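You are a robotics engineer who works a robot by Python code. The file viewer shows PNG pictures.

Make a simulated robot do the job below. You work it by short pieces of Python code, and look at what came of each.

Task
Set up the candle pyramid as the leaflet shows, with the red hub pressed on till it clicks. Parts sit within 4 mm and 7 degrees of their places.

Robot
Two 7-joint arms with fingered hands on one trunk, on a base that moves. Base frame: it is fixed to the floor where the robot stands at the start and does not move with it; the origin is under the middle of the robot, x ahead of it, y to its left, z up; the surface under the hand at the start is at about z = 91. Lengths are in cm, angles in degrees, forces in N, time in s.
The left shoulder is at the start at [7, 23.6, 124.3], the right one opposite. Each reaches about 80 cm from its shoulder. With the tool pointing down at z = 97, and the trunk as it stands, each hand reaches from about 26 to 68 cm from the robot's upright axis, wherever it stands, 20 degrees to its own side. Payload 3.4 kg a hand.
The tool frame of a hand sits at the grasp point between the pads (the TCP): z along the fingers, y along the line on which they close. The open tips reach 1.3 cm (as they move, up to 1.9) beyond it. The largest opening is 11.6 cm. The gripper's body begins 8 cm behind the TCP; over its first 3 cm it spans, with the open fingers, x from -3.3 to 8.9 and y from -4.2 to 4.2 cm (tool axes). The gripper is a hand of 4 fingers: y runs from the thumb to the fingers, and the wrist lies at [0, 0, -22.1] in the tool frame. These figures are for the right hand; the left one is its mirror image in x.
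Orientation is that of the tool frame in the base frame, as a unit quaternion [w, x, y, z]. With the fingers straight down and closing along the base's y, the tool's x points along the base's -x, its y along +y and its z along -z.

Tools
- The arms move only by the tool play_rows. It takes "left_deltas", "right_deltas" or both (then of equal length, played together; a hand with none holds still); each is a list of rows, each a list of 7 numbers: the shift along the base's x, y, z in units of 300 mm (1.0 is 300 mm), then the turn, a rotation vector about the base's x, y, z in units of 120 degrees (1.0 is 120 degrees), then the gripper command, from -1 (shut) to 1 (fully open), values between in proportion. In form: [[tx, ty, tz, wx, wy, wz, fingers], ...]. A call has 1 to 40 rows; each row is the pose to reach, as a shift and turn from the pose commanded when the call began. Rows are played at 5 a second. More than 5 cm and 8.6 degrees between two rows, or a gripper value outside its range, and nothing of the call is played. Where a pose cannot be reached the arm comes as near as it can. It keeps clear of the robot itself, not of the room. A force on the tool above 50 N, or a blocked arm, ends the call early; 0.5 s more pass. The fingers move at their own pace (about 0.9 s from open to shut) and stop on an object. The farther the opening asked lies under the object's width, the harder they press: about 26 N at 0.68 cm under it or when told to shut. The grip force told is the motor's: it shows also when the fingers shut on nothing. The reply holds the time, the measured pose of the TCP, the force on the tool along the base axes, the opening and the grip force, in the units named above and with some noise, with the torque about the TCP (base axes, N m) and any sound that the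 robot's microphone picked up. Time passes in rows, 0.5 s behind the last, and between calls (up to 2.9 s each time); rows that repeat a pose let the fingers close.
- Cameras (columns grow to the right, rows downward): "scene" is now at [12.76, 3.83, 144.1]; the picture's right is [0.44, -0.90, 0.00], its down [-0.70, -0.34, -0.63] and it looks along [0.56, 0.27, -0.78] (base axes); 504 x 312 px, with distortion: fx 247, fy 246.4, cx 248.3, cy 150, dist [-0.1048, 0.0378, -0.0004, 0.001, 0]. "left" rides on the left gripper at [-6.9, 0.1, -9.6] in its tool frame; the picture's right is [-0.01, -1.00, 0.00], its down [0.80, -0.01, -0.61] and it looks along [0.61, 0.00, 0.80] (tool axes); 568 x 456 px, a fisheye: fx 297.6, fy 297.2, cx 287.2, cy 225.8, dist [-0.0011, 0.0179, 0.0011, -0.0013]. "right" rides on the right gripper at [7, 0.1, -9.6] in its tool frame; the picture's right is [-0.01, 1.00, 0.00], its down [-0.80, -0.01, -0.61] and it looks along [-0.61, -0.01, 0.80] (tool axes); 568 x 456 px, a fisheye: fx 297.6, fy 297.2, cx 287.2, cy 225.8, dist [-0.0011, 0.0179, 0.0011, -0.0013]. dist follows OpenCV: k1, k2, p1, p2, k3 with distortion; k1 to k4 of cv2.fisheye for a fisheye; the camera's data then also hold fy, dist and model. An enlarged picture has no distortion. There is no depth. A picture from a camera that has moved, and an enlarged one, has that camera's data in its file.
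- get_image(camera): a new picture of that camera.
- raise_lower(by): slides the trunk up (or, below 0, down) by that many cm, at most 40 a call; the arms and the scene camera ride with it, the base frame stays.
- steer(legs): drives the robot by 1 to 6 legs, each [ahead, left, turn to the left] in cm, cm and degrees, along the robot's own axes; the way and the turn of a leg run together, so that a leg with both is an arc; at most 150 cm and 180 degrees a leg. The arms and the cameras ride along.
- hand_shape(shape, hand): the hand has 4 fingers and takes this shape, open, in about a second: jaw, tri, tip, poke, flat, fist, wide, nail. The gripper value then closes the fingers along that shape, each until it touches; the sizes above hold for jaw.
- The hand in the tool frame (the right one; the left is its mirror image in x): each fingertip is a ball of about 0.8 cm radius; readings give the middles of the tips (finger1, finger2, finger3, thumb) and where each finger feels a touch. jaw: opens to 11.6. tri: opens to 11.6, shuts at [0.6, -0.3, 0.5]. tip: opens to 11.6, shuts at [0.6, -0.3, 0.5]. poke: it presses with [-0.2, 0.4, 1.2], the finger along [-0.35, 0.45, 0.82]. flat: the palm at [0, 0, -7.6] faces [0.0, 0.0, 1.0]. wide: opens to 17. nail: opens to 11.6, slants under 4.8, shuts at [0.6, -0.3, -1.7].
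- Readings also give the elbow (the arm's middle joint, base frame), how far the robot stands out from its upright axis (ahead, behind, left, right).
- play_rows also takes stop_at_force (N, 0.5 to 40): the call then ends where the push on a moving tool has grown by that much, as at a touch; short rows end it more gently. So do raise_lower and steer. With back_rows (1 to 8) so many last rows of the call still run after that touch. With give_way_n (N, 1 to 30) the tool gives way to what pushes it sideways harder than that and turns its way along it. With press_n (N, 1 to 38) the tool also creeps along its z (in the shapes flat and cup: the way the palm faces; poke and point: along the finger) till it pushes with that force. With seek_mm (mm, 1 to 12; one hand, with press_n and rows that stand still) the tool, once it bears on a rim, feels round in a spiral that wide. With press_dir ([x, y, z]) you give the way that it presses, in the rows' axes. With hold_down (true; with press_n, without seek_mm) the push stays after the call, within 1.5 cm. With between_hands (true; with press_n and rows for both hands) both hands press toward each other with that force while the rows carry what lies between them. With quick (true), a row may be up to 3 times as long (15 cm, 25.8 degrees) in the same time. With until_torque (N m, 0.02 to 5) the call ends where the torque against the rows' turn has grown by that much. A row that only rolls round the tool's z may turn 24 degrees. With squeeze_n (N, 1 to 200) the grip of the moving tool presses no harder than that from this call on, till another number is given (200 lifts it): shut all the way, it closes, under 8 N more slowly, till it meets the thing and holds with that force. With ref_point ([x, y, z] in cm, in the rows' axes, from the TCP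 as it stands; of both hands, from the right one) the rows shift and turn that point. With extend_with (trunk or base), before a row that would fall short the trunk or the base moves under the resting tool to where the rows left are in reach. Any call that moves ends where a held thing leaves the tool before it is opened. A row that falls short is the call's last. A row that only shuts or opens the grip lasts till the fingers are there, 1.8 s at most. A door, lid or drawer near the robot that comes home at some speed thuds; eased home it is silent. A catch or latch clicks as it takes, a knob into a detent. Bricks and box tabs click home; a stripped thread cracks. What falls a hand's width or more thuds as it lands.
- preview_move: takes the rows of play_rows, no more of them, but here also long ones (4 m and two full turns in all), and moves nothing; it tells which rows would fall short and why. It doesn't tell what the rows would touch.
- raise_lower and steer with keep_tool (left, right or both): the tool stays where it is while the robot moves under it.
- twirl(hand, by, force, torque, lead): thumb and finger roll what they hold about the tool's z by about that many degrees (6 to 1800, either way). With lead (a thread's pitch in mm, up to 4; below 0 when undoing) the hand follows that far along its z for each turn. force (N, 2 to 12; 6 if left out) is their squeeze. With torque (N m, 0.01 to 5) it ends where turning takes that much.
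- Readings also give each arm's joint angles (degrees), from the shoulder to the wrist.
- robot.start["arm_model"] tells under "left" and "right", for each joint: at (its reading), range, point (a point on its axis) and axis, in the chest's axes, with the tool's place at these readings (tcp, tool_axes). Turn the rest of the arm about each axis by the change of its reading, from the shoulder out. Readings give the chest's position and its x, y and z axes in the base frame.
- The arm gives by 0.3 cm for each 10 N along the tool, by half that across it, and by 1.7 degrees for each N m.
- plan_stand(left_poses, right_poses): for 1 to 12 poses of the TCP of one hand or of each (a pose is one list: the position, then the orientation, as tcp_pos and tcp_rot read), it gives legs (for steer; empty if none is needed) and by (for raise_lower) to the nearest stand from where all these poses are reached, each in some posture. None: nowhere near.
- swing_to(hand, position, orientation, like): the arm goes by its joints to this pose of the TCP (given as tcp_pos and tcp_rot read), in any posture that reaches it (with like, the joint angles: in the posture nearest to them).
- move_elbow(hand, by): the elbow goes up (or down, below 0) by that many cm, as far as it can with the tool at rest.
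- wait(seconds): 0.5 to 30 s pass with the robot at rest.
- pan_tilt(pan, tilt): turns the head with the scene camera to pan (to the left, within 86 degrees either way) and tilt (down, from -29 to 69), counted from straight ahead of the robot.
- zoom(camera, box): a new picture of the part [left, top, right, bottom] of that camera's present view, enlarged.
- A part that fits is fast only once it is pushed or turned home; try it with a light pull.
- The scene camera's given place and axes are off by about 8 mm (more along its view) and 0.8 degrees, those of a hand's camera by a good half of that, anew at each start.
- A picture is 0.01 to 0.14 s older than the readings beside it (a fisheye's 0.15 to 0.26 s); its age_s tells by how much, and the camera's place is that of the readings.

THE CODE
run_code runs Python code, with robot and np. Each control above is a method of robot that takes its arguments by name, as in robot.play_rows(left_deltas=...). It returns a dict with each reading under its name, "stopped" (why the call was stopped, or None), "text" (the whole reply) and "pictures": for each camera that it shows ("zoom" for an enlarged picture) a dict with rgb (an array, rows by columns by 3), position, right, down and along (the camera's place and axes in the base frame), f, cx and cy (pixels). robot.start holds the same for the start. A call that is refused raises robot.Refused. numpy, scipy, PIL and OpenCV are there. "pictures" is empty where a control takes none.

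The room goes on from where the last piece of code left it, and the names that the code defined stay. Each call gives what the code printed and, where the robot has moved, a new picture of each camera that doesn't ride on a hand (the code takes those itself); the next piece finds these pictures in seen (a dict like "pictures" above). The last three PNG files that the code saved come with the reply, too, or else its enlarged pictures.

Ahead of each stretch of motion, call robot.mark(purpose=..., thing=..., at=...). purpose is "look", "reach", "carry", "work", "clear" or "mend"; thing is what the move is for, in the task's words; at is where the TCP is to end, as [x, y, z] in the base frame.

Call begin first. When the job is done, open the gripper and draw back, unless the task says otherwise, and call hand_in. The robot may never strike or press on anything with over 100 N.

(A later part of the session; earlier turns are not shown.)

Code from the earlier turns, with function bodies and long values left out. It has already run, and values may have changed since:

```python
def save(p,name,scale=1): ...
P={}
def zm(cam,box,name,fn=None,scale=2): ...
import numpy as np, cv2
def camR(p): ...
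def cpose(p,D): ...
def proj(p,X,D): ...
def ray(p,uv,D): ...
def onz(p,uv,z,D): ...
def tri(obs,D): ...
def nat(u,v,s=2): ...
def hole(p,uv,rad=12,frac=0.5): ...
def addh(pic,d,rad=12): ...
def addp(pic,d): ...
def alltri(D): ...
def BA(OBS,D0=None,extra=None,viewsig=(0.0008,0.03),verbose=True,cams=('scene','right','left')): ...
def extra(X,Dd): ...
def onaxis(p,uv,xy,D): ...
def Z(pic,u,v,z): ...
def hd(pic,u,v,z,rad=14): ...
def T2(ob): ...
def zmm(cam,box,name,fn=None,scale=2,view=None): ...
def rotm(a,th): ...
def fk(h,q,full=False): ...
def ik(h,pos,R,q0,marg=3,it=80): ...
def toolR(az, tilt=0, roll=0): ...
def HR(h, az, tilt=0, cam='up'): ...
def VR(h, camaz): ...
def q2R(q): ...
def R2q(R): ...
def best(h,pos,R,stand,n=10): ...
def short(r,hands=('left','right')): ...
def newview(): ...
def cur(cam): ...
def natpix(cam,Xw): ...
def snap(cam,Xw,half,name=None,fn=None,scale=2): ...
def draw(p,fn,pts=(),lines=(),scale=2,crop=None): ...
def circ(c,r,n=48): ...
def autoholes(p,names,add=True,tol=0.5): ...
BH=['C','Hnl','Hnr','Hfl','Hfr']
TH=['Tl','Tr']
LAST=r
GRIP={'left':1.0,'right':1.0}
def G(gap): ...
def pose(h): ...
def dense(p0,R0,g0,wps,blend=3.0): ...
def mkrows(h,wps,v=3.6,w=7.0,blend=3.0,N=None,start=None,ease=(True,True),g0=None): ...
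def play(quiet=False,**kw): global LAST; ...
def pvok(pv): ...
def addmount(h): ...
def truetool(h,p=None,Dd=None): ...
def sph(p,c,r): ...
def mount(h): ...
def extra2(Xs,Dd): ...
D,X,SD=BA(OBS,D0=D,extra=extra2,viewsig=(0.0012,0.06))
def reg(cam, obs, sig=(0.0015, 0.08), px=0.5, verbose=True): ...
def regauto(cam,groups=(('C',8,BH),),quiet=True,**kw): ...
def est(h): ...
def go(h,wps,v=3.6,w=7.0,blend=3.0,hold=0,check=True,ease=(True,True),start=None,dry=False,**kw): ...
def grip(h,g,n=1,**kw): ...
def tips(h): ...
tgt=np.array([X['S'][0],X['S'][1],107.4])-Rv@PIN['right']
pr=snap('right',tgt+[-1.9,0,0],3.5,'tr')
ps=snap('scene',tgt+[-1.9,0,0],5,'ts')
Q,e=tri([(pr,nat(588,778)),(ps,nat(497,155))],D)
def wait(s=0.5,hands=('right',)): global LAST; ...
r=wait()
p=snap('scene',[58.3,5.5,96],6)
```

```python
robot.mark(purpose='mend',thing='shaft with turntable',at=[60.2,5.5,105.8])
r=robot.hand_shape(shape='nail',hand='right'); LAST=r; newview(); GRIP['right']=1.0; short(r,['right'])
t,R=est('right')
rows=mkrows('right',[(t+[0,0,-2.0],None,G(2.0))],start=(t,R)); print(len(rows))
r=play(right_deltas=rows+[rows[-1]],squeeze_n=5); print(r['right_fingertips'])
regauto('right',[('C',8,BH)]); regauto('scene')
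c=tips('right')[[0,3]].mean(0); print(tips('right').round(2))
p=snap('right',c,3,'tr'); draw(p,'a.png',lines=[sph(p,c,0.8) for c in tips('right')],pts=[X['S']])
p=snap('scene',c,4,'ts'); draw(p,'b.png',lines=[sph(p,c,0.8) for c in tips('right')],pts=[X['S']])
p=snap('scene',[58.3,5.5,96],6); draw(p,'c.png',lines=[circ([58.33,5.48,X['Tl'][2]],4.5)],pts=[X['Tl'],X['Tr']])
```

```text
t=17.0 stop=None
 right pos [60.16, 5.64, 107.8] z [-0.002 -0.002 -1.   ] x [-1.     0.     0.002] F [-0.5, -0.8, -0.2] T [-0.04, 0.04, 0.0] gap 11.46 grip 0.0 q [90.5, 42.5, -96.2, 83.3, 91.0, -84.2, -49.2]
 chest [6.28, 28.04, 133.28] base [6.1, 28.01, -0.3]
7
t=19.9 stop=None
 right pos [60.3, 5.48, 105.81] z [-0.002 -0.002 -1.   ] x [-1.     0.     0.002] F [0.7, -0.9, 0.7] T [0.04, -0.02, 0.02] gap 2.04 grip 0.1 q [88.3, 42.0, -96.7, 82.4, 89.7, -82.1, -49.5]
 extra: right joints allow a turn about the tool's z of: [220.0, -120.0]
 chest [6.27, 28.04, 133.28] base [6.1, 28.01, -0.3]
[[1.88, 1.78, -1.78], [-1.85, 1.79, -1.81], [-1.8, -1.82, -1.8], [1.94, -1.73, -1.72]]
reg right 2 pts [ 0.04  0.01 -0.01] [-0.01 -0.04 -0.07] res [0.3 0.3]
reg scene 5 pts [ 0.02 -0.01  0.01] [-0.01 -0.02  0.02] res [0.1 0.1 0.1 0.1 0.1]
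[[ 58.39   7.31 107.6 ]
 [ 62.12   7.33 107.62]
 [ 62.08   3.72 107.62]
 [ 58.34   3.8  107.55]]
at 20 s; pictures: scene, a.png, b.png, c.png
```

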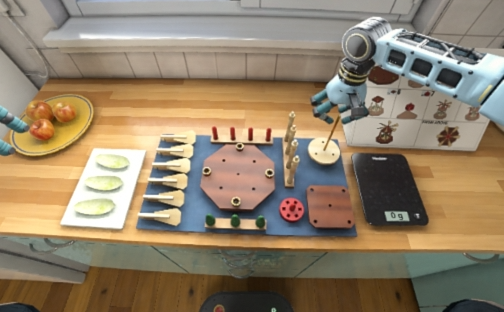

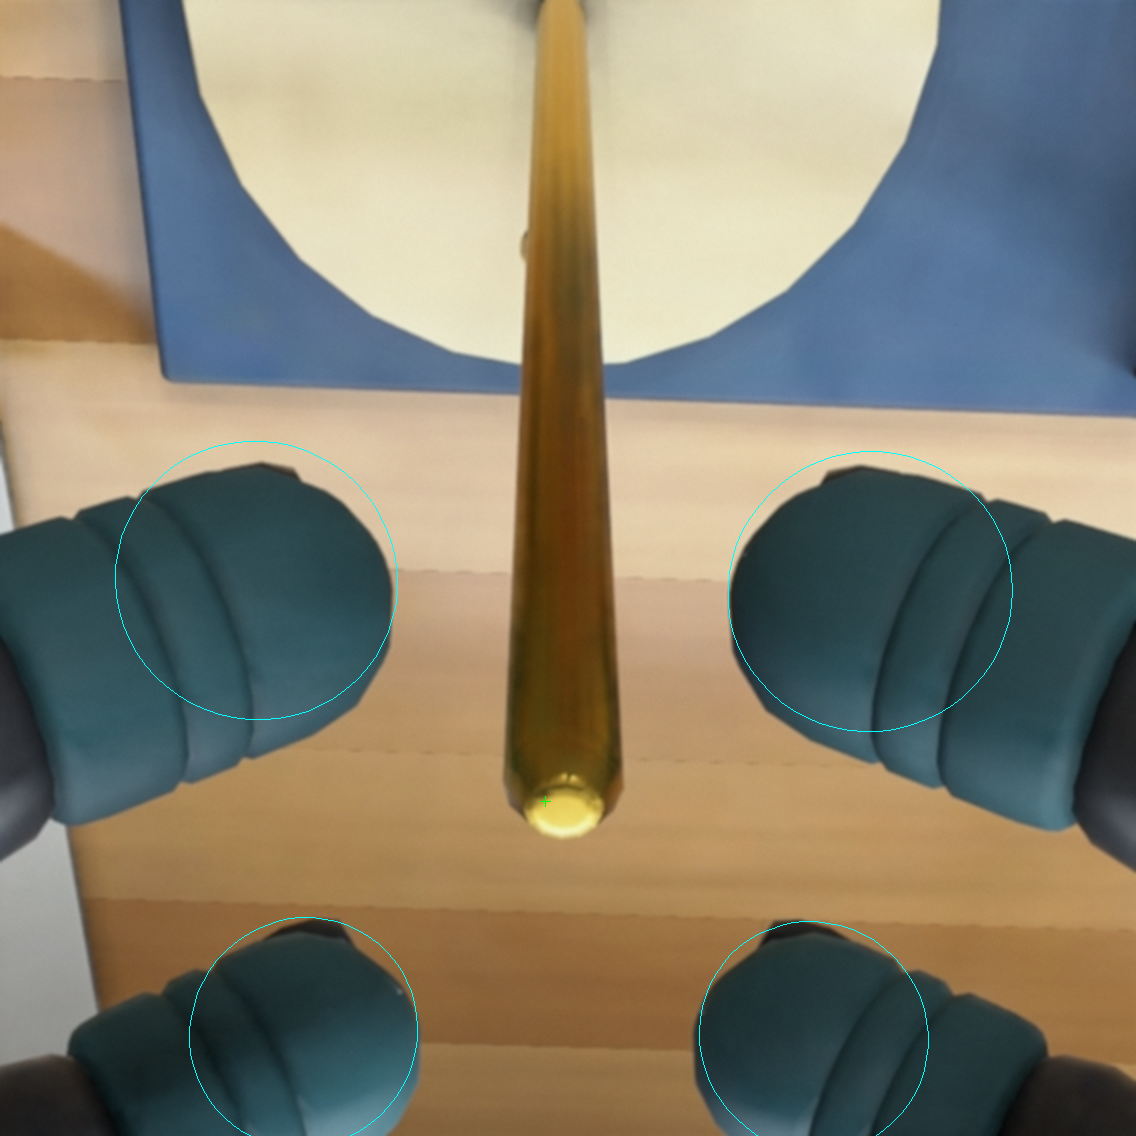

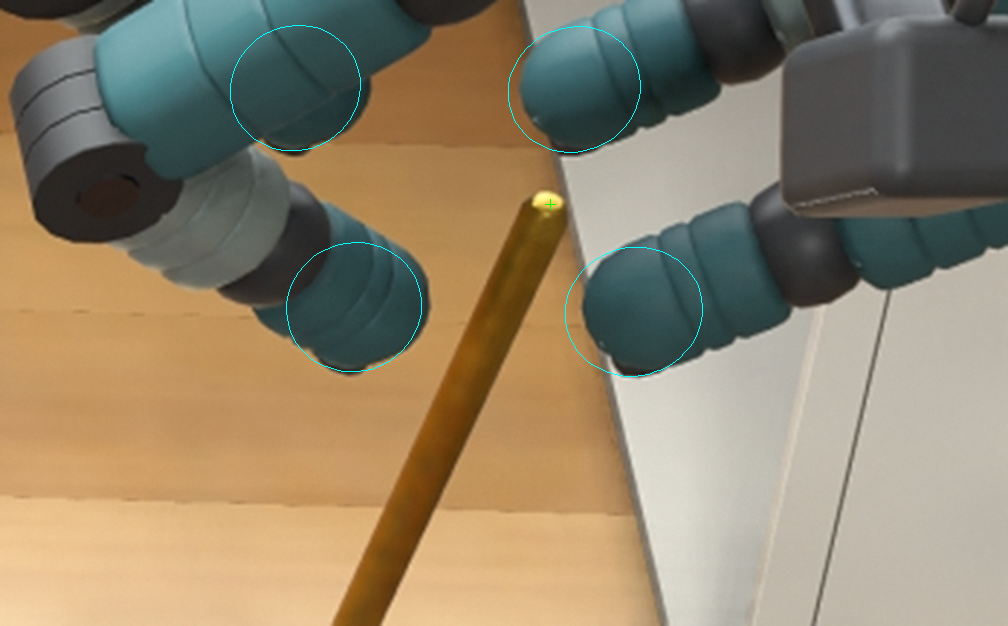

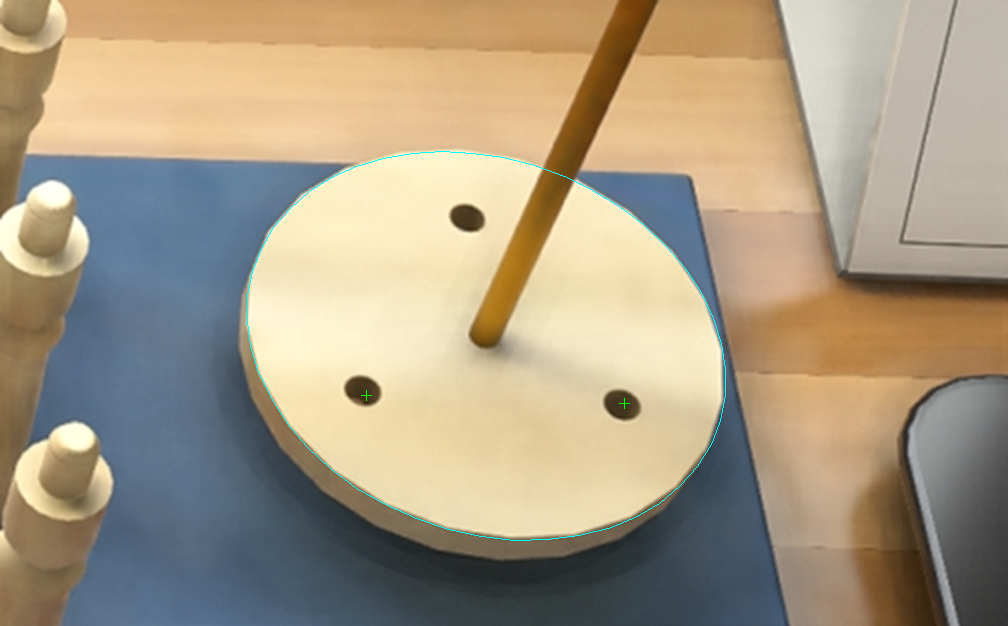

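```python
t,R=est('right')
for nm,pt,fn in (('fn',[1.9,0,-2.2],'a.png'),('ff',[-1.9,0,-2.2],'b.png')):
    p=snap('right',t+R@np.array(pt),3.6,nm,fn)
```

```text
at 20 s; pictures: a.png, b.png
```

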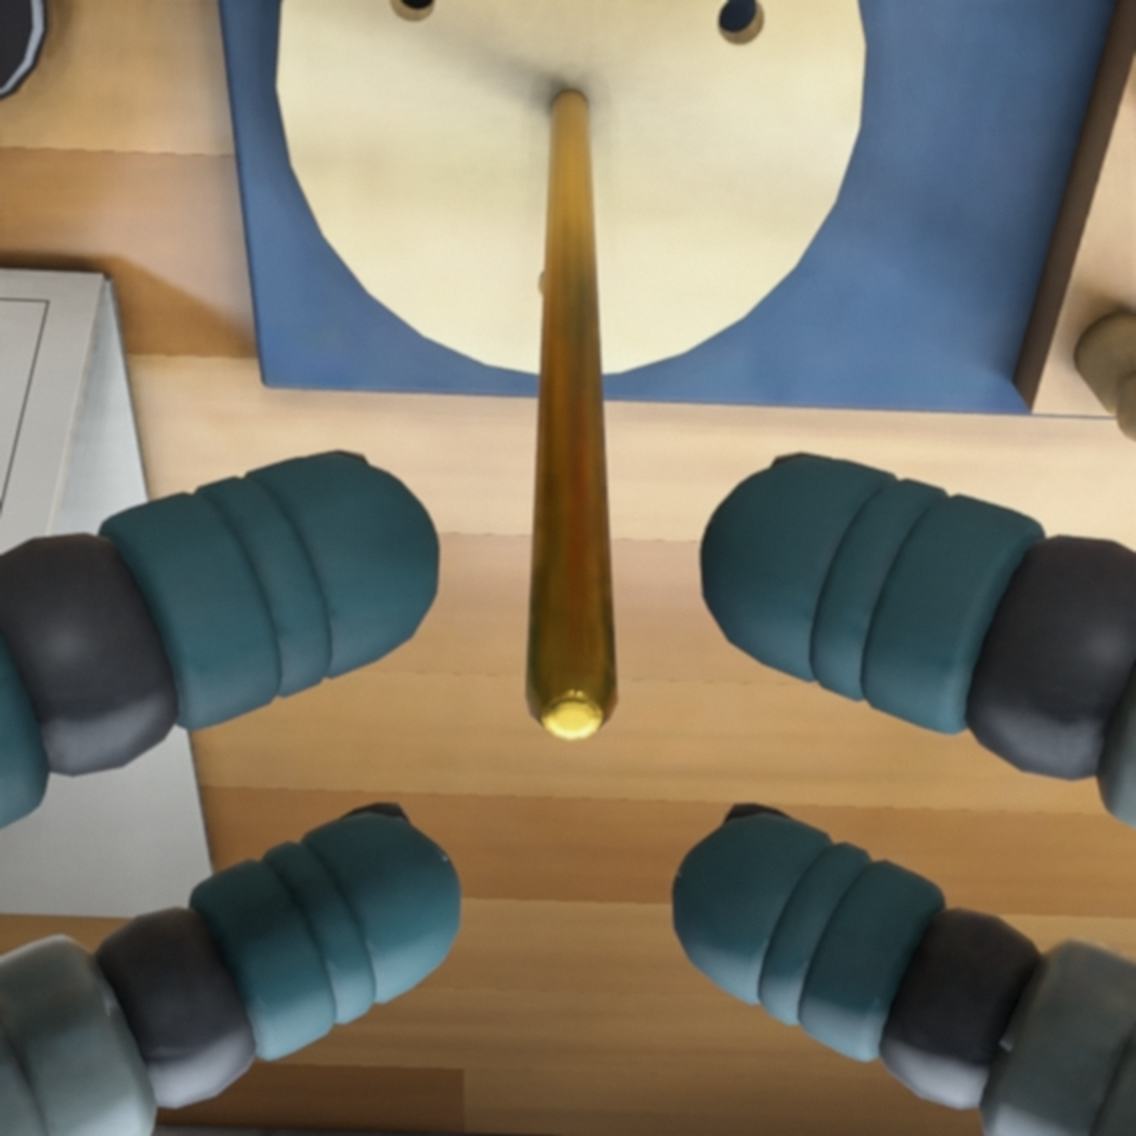

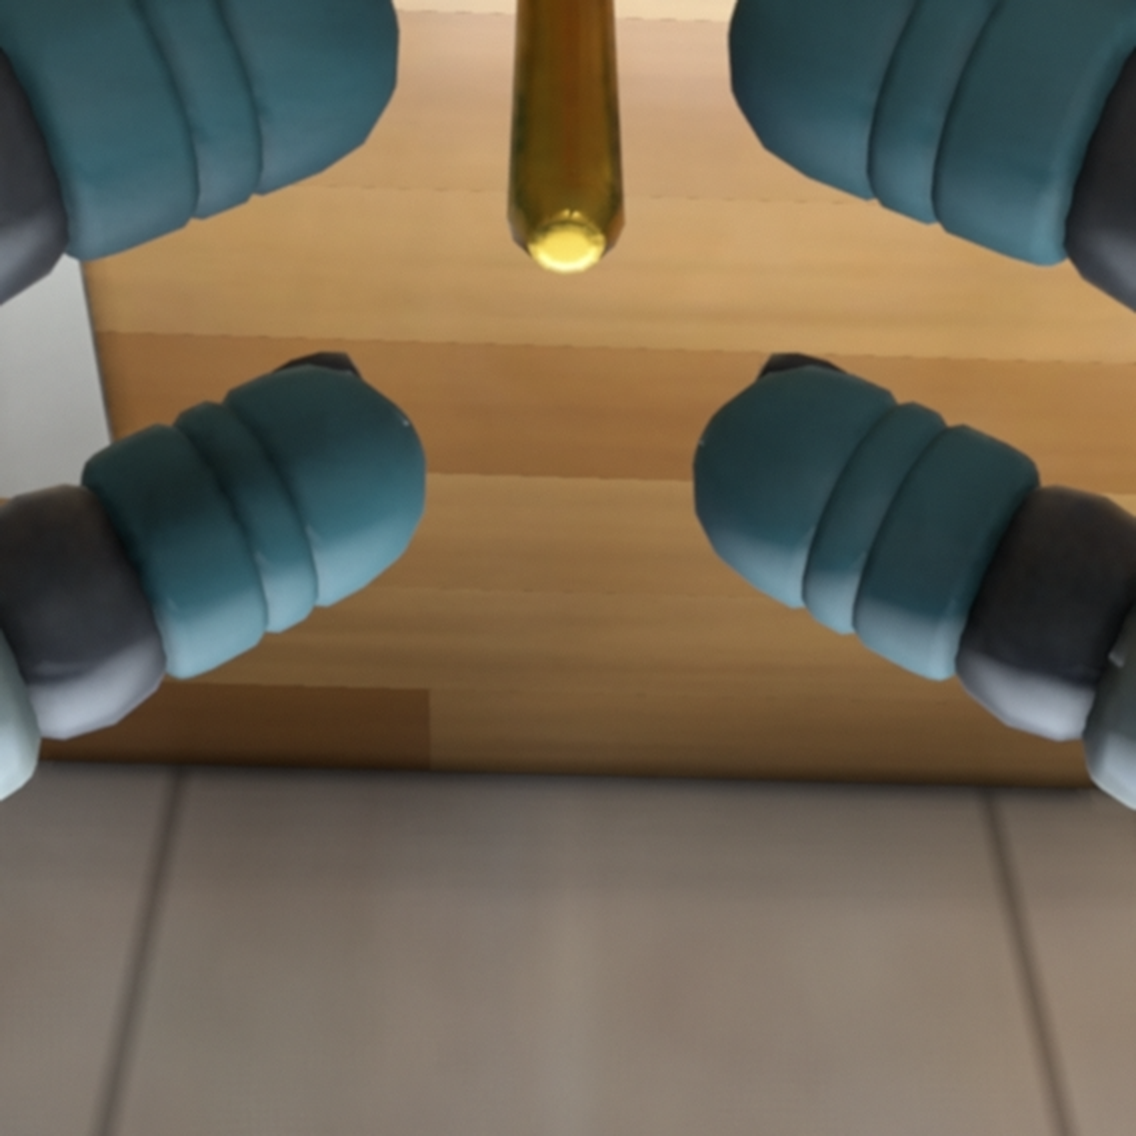

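```python
def fingerfit(h,p,pairs,base=3.8):
    t,R=truetool(h,p); out=[]
    sx=1 if h=='right' else -1
    for (a,b),(c,d) in pairs:
        o,r1=ray(p,nat(*a),D); _,r2=ray(p,nat(*b),D); _,r3=ray(p,nat(*c),D); _,r4=ray(p,nat(*d),D)
        n=R.T@(r1+r2); f=R.T@(r3+r4); o=R.T@(o-t)
        A=np.c_[n,-f]; s=np.linalg.lstsq(A,np.array([sx*base,0,0]),rcond=None)[0]
        out.append(o+s[0]*n); print((o+s[0]*n).round(3),(o+s[1]*f).round(3))
    return np.array(out)
o=fingerfit('right',P['fn'],[(((246,476),(331,678)),((301,843),(375,1004))),(((194,492),(279,698)),((262,861),(336,1024))),(((897,478),(811,682)),((833,844),(758,1004))),(((947,496),(863,701)),((871,862),(799,1024)))])
t,R=truetool('right')
Q,e=tri([(P['fn'],nat(572,716)),(P['ts'],nat(547,203))],D); print('top',Q,e,R.T@(Q-t))
Q2=onz(P['fn'],nat(572,716),X['S'][2],D); print(Q2,R.T@(Q2-t))
print('foot',R.T@(onz(P['fn'],nat(569,103),X['Tl'][2],D)-t))
```

```text
[ 1.831 -2.043 -2.04 ] [-1.968 -2.118 -2.059]
[ 1.817 -2.385 -2.246] [-1.982 -2.442 -2.263]
[ 1.78   2.094 -2.045] [-2.019  2.067 -2.038]
[ 1.755  2.427 -2.246] [-2.045  2.397 -2.236]
top [ 58.26476987   5.56293195 109.633203  ] [0.0045658817850821685, 0.004565881785096409] [ 2.01524156  0.0235095  -3.81091207]
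[ 58.36121282   5.56352596 109.52755418] [ 1.91862768  0.02417855 -3.70541999]
foot [ 1.900631    0.04626649 10.72227143]
at 20 s; pictures: none, as the robot has not moved
```

```python
robot.mark(purpose='reach',thing='shaft with turntable',at=[60.15,5.5,105.8])
dx=-0.11/30
r=play(right_deltas=[[dx,0,0,0,0,0,G(g)] for g in (1.5,1.05,0.75,0.55,0.38,0.38)],squeeze_n=4); print(r['right_fingertips'])
def lookpinch(n=''):
    t,R=est('right'); c=t+R@np.array([1.8,0,-1.8])
    snap('right',c,2.5,'tr','a%s.png'%n); snap('scene',c,4,'ts','b%s.png'%n)
lookpinch()
```

```text
t=22.5 stop=None
 right pos [60.05, 5.63, 105.9] z [-0.002 -0.002 -1.   ] x [-1.     0.     0.002] F [1.1, 0.3, -0.8] T [0.02, 0.01, 0.0] gap 0.43 grip 3.0 q [88.3, 42.2, -96.6, 82.9, 89.6, -82.1, -49.3]
 extra: left_mean force: [0.03, 0.0, -0.12] | right_mean force: [0.07, -0.03, -0.18] | right_touch: [[1.68, 0.32, -1.76], -, -, [1.73, -0.32, -1.84]] | right joints allow a turn about the tool's z of: [220.0, -120.0]
 chest [6.28, 28.04, 133.28] base [6.1, 28.01, -0.3]
[[1.91, 0.88, -1.84], [-1.82, 0.8, -1.97], [-1.86, -0.78, -1.86], [1.85, -1.02, -1.8]]
at 22 s; pictures: scene, a.png, b.png
```

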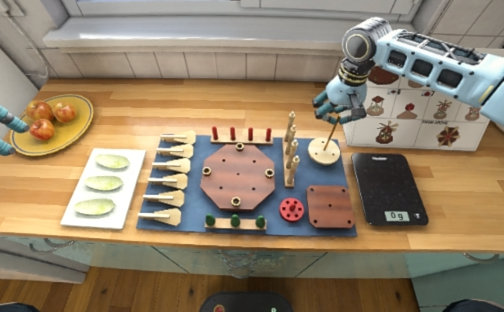

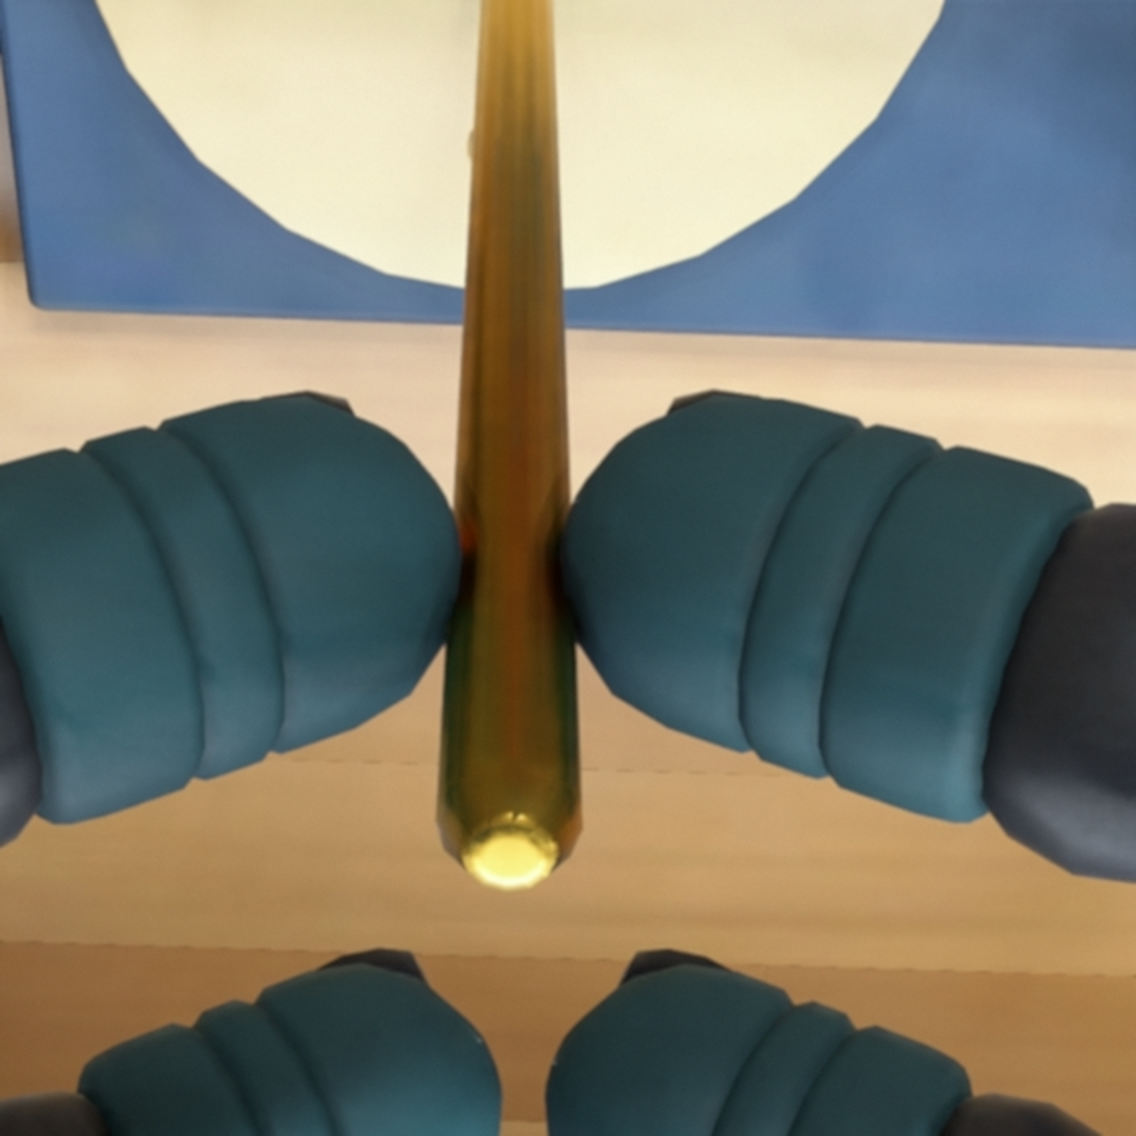

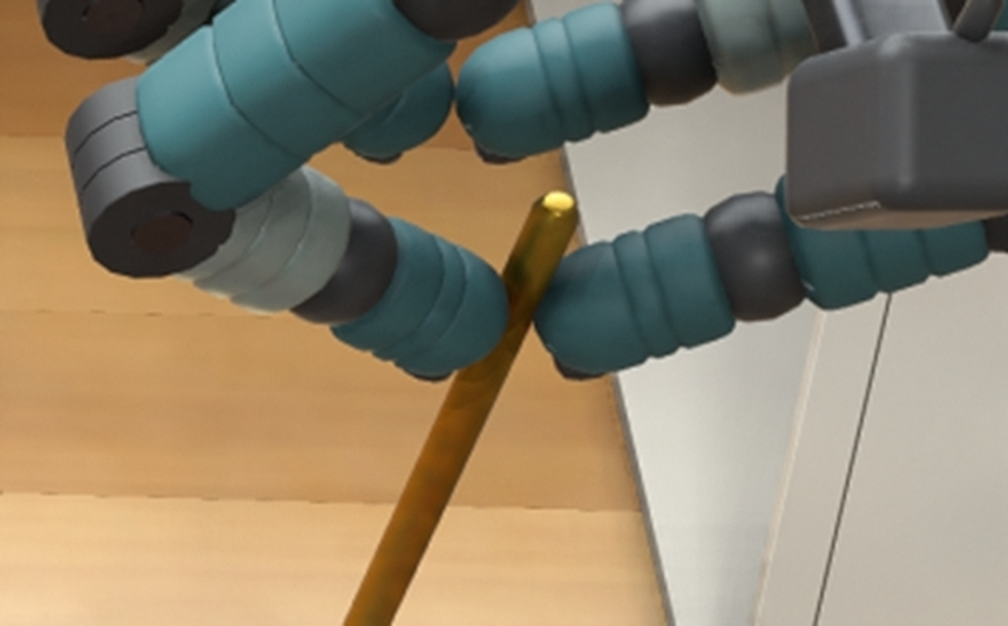

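```python
def rodtool(fn=None):
    t,R=truetool('right'); p=robot.zoom(camera='right',box=[217,170,357,330])['pictures']['zoom']; p['cam']='right'; p['view']=cur('right')['view']
    im=np.asarray(p['rgb']).astype(float); m=((im[...,0]>200)&(im[...,1]>185)&(im[...,0]-im[...,2]>70)&(im[...,0]-im[...,1]<35)).astype(np.uint8)
    m[:300]=0
    n,l,st,ce=cv2.connectedComponentsWithStats(m); k=1+np.argmax(st[1:,4]); 
    if fn: save(p,fn,2)
    return ce[k].round(2),st[k]
print(rodtool('a.png'))
r=wait(2.0); print(r['right_fingertips']); print(rodtool('b.png'))
```

```text
Traceback (most recent call last):
  File "code33", line 9, in <module>
    print(rodtool('a.png'))
          ~~~~~~~^^^^^^^^^
  File "code33", line 6, in rodtool
    n,l,st,ce=cv2.connectedComponentsWithStats(m); k=1+np.argmax(st[1:,4]);
                                                       ~~~~~~~~~^^^^^^^^^^
ValueError: attempt to get argmax of an empty sequence
at 22 s; pictures: 120_zoom.png
```

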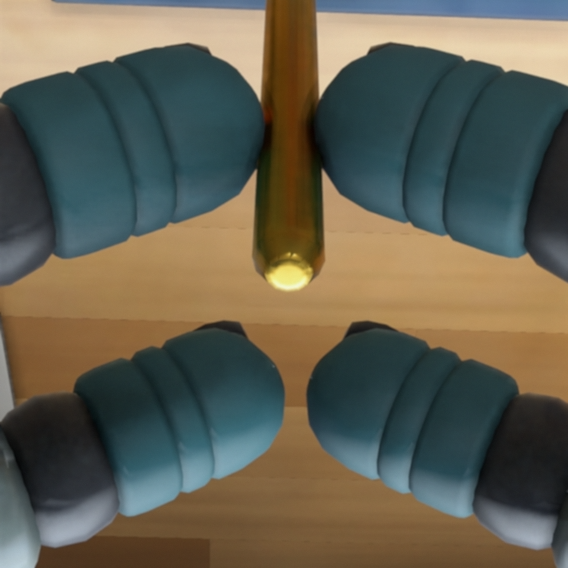

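```python
def rodtool(fn=None):
    p=robot.zoom(camera='right',box=[217,170,357,330])['pictures']['zoom']; p['cam']='right'; p['view']=cur('right')['view']
    im=np.asarray(p['rgb']).astype(float); m=((im[...,0]>215)&(im[...,1]>205)&(im[...,0]-im[...,2]>50)&(im[...,0]-im[...,1]<25)).astype(np.uint8)
    m[:200]=0; m[:,:250]=0; m[:,330:]=0; m[380:]=0
    n,l,st,ce=cv2.connectedComponentsWithStats(m)
    if fn: save(p,fn,2)
    if n<2: return None
    k=1+np.argmax(st[1:,4]); return ce[k].round(2),st[k]
print(rodtool('a.png'))
r=wait(1.5); print(r['right_fingertips']); print(rodtool('b.png'))
```

```text
(array([288.3 , 277.78]), array([270, 267,  38,  23, 620], dtype=int32))
t=24.0 stop=None
 right pos [60.05, 5.63, 105.91] z [-0.002 -0.002 -1.   ] x [-1.     0.     0.002] F [0.0, -0.7, 0.8] T [0.02, 0.0, 0.0] gap 0.39 grip 0.5 q [88.3, 42.2, -96.6, 82.8, 89.6, -82.1, -49.3]
 extra: left_mean force: [0.23, 0.17, 0.26] | right_mean force: [-0.13, 0.11, 0.36]
 chest [6.28, 28.04, 133.28] base [6.1, 28.01, -0.3]
[[1.89, 0.96, -1.67], [-1.85, 0.83, -1.87], [-1.85, -0.85, -1.82], [1.85, -1.02, -1.8]]
(array([288.39, 282.31]), array([270, 272,  38,  23, 544], dtype=int32))
at 24 s; pictures: scene, a.png, b.png
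```

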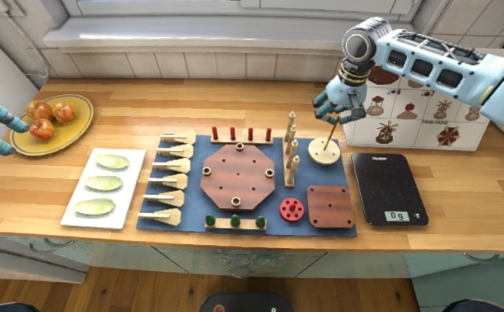

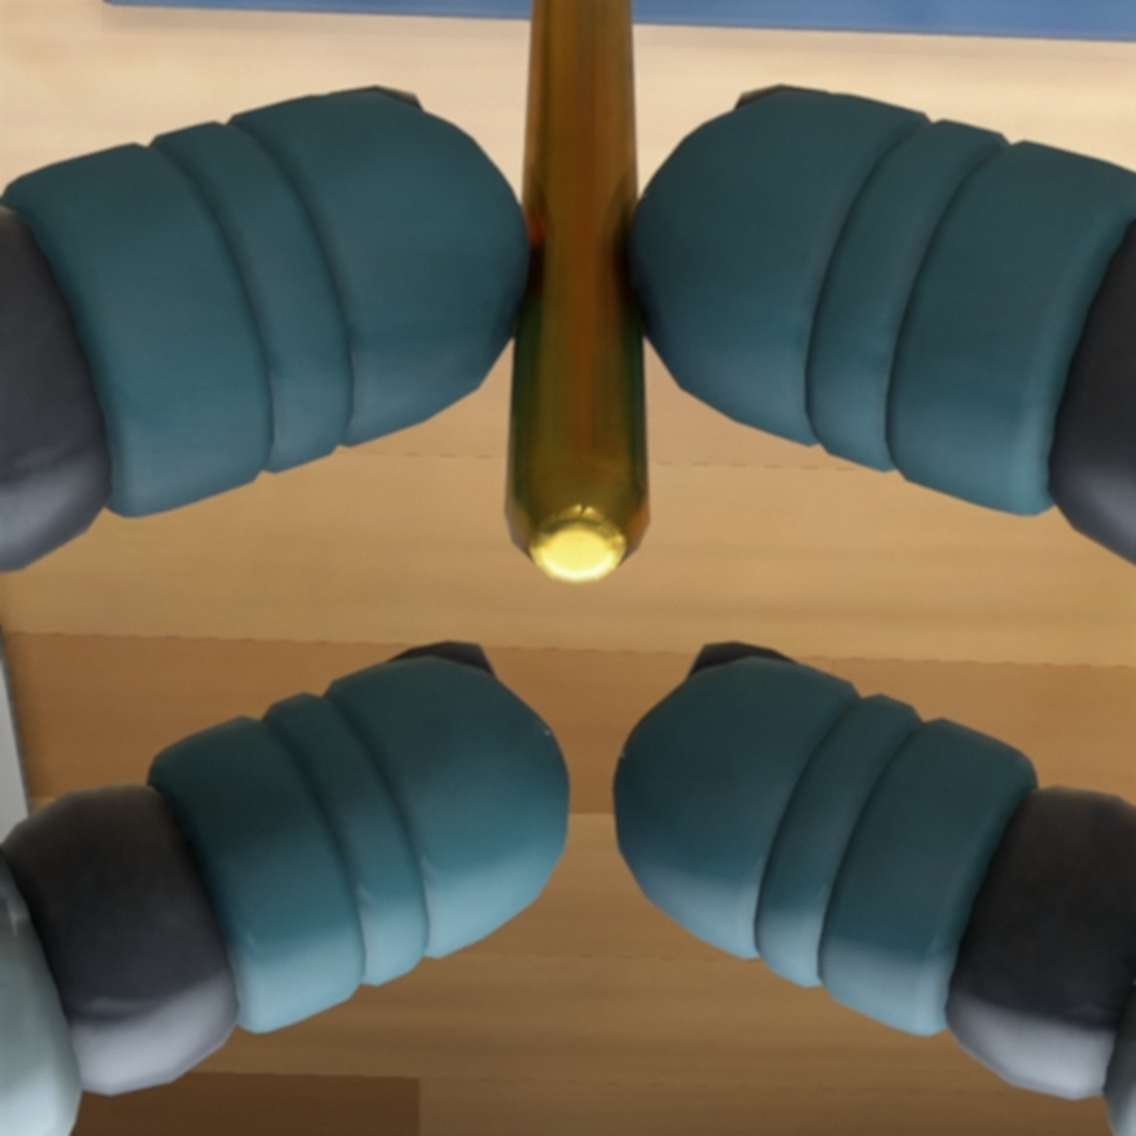

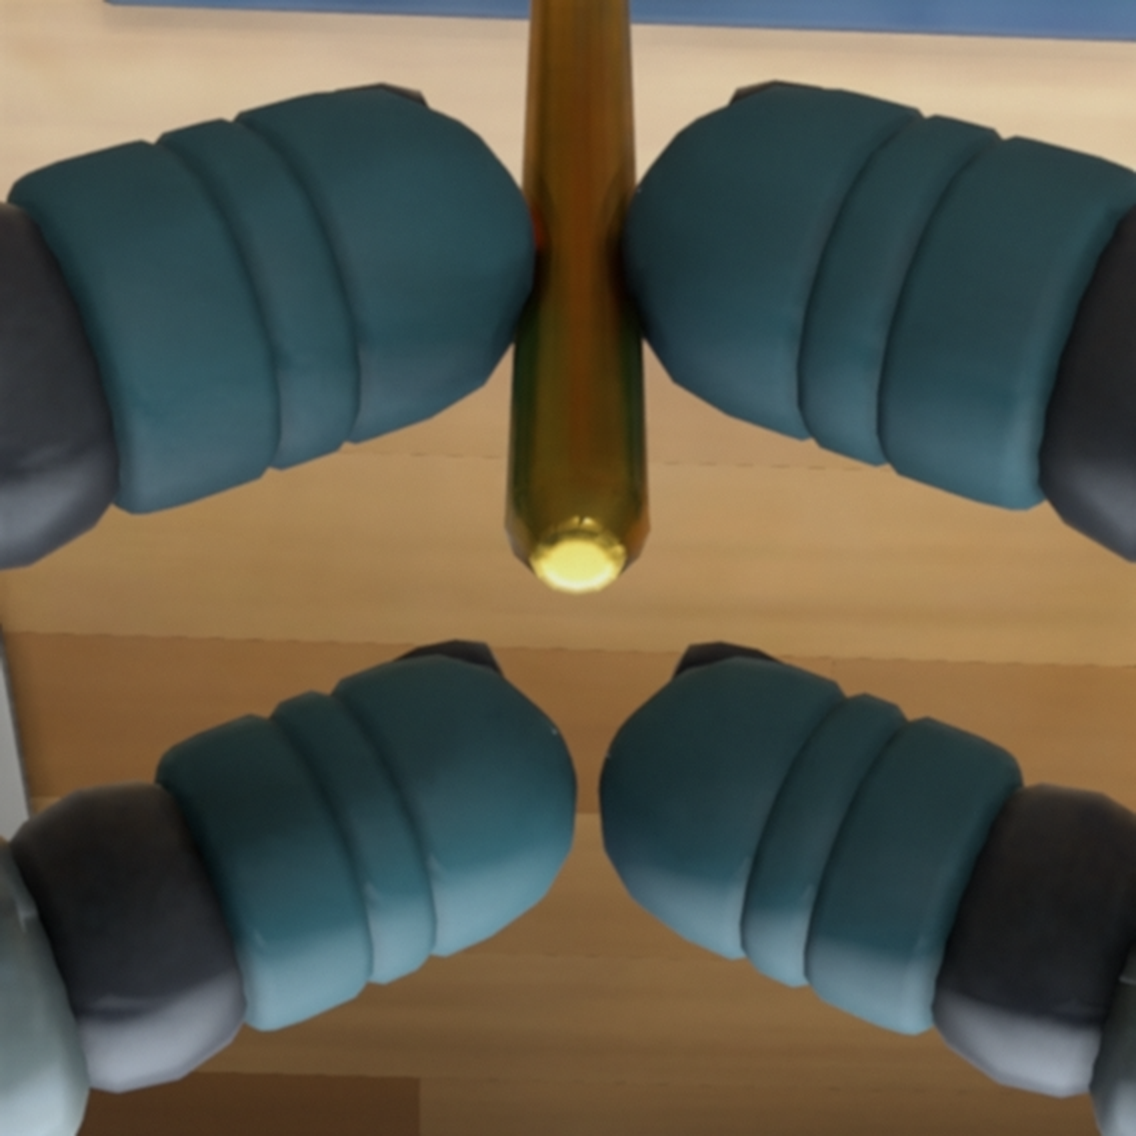

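```python
regauto('right',[('C',8,BH)]); regauto('scene')
t,R=truetool('right'); print(t)
p=robot.zoom(camera='right',box=[217,170,357,330])['pictures']['zoom']; p['cam']='right'; p['view']=cur('right')['view']; P['z1']=p
for uv in [(577,550),(577,561)]:
    Q2=onz(p,nat(*uv),X['S'][2],D); print(Q2,R.T@(Q2-t))
o=fingerfit('right',p,[(((237,121),(349,441)),((331,694),(437,956))),(((157,144),(271,467)),((271,716),(370,982))),(((924,118),(811,438)),((846,698),(742,957))),(((1001,139),(884,462)),((907,720),(806,984)))])
ps=snap('scene',X['S']+[0,0,-1.5],3,'ts'); draw(ps,'a.png',pts=[X['S'],X['S']+[0.2,0,0]],lines=[[X['S'],X['S']-[0,0,8]]])
p=snap('right',[58.3,5.5,95],5,'tr'); draw(p,'b.png',pts=[X['Tl'],X['Tr'],X['M_fr']],lines=[circ([58.33,5.48,X['Tl'][2]],4.5)])
```

```text
reg right 2 pts [0.02 0.03 0.01] [ 0.03 -0.   -0.06] res [0.1 0. ]
reg scene 5 pts [ 0.02 -0.01  0.02] [-0.01 -0.02  0.02] res [0.1 0.1 0.1 0.1 0.1]
[ 60.05756277   5.46098922 105.8589481 ]
[ 58.3590273    5.43359985 109.52755418] [ 1.7004496  -0.03355579 -3.66766801]
[ 58.41802063   5.43314296 109.52755418] [ 1.64145595 -0.03396737 -3.66769859]
[ 1.87  -1.345 -1.993] [-1.922 -1.179 -1.959]
[ 1.845 -1.691 -2.153] [-1.948 -1.532 -2.112]
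[ 1.886  1.3   -2.018] [-1.911  1.19  -1.997]
[ 1.875  1.621 -2.188] [-1.923  1.531 -2.168]
at 24 s; pictures: a.png, b.png
```

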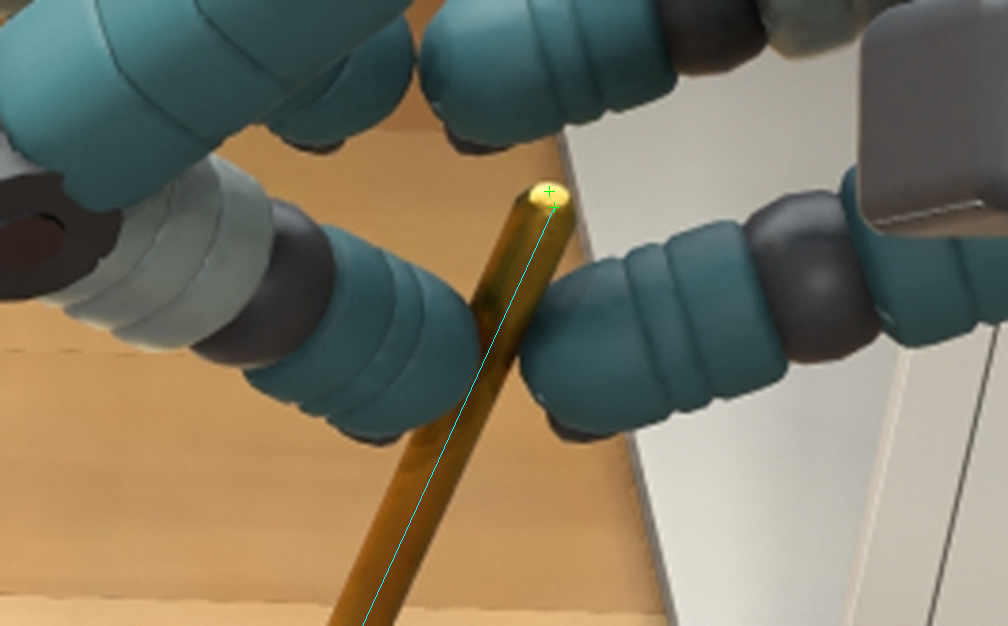

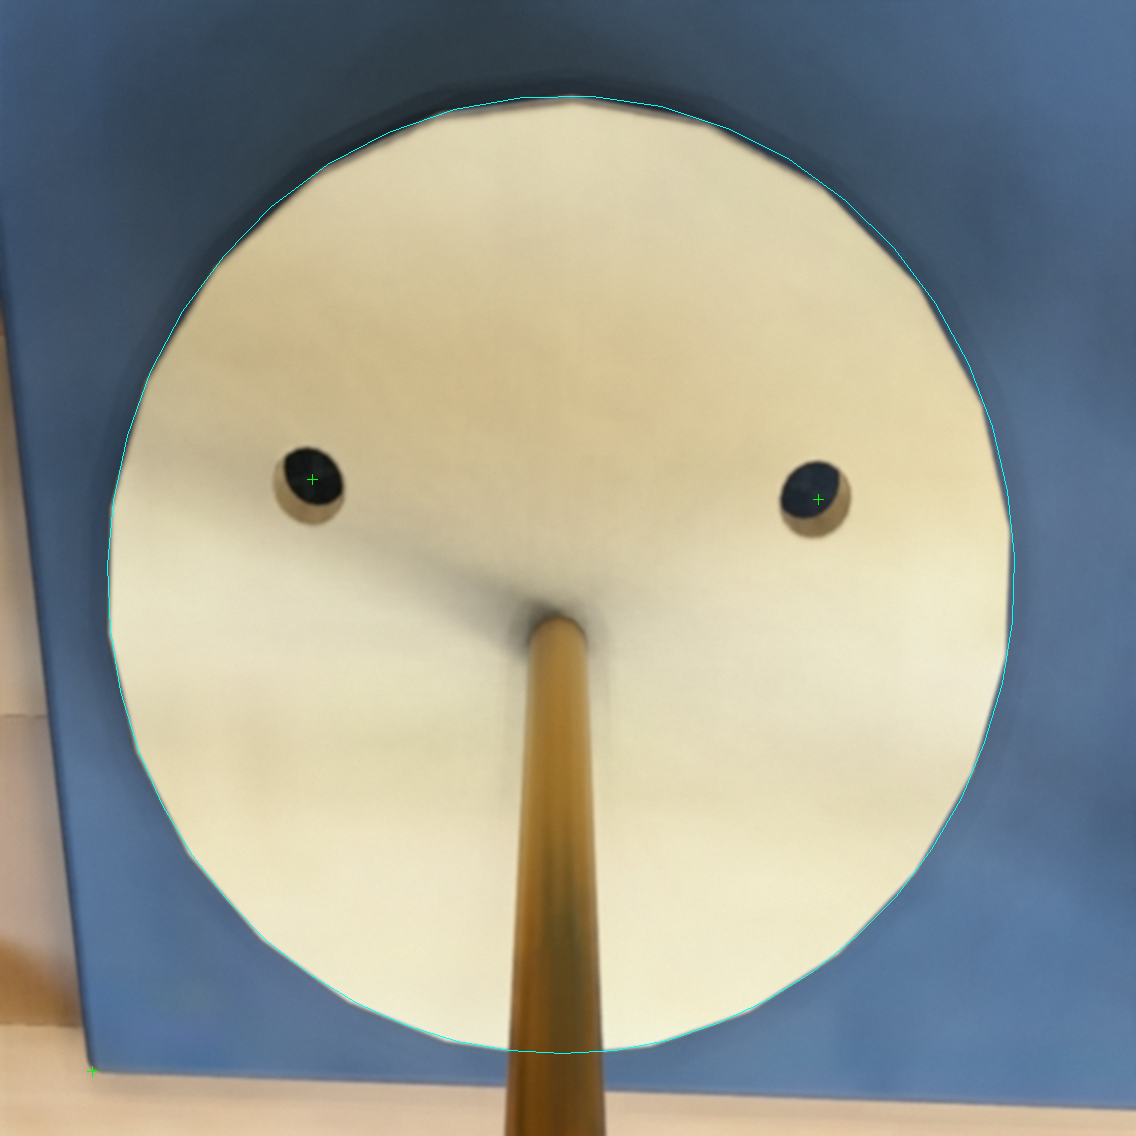

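```python
robot.mark(purpose='mend',thing='shaft with turntable',at=[60.2,5.5,105.85])
d=[0.15/30,0.02/30,0,0,0,0]
r=play(right_deltas=[[0,0,0,0,0,0,G(1.0)],d+[G(1.0)],d+[G(1.0)],d+[G(1.0)]],squeeze_n=1.5); print(r['right_fingertips'])
def rodmeas(fn='a.png'):
    regauto('right',[('C',8,BH)])
    t,R=truetool('right'); uv,st=rodtool(fn)
    p=robot.zoom(camera='right',box=[217,170,357,330])['pictures']['zoom']; p['cam']='right'; p['view']=cur('right')['view']; P['z1']=p
    Q=onz(p,uv-[0,2.5],X['S'][2],D); print('tool',t.round(3),'top',Q.round(3),'in tool',(R.T@(Q-t)).round(3))
rodmeas()
```

```text
t=25.3 stop=None
 right pos [60.23, 5.69, 105.8] z [-0.002 -0.002 -1.   ] x [-1.     0.     0.002] F [-0.3, -0.4, -0.1] T [-0.01, -0.04, -0.01] gap 1.07 grip 0.0 q [88.3, 42.0, -96.6, 82.4, 89.7, -82.2, -49.4]
 extra: left_mean force: [-0.19, -0.07, -0.16] | right_mean force: [-0.02, -0.33, -0.02] | right joints allow a turn about the tool's z of: [220.0, -120.0]
 chest [6.28, 28.05, 133.28] base [6.1, 28.01, -0.3]
[[1.89, 1.26, -1.64], [-1.89, 1.36, -1.77], [-1.9, -1.29, -1.88], [1.86, -1.29, -1.74]]
reg right 2 pts [0.01 0.06 0.01] [ 0.04  0.   -0.08] res [0.2 0.3]
tool [ 60.142   5.565 105.856] top [ 58.325   5.5   109.528] in tool [ 1.827 -0.075 -3.667]
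at 25 s; pictures: scene, a.png
```

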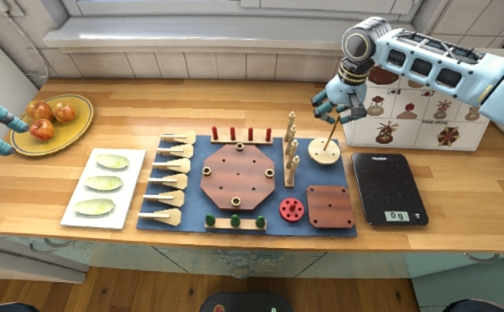

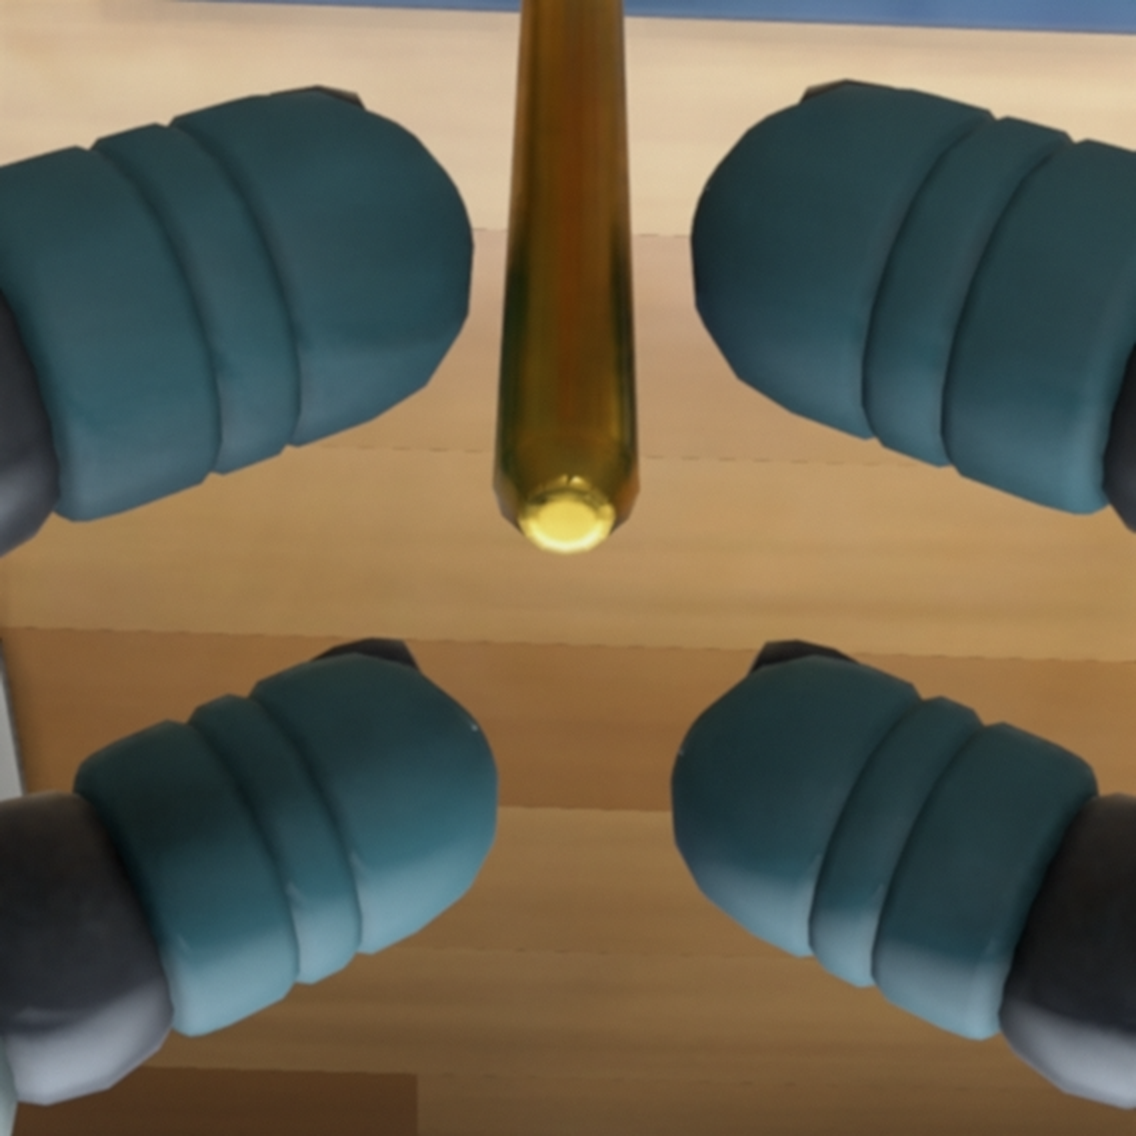

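```python
robot.mark(purpose='reach',thing='shaft with turntable',at=[60.2,5.5,105.85])
d=[0.02/30,-0.04/30,0,0,0,0]
r=play(right_deltas=[d+[G(0.68)],d+[G(0.33)]],squeeze_n=1.5); print(r['right_fingertips'])
rodmeas()
```

```text
t=26.9 stop=None
 right pos [60.23, 5.68, 105.79] z [-0.002 -0.002 -1.   ] x [-1.     0.     0.002] F [-0.5, 0.5, -0.2] T [0.01, 0.0, -0.01] gap 0.61 grip 1.8 q [88.3, 42.0, -96.6, 82.5, 89.7, -82.2, -49.4]
 extra: right_touch: [[1.75, 0.34, -1.79], -, -, [1.73, -0.26, -1.79]] | right joints allow a turn about the tool's z of: [220.0, -120.0]
 chest [6.28, 28.04, 133.28] base [6.1, 28.01, -0.3]
[[2.0, 0.98, -1.8], [-1.86, 0.99, -1.74], [-1.91, -1.03, -1.8], [1.92, -1.03, -1.83]]
reg right 2 pts [-0.    0.06  0.03] [ 0.04  0.03 -0.07] res [0.1 0.3]
tool [ 60.171   5.574 105.858] top [ 58.329   5.58  109.528] in tool [ 1.849 -0.004 -3.665]
at 27 s; pictures: scene, a.png
```

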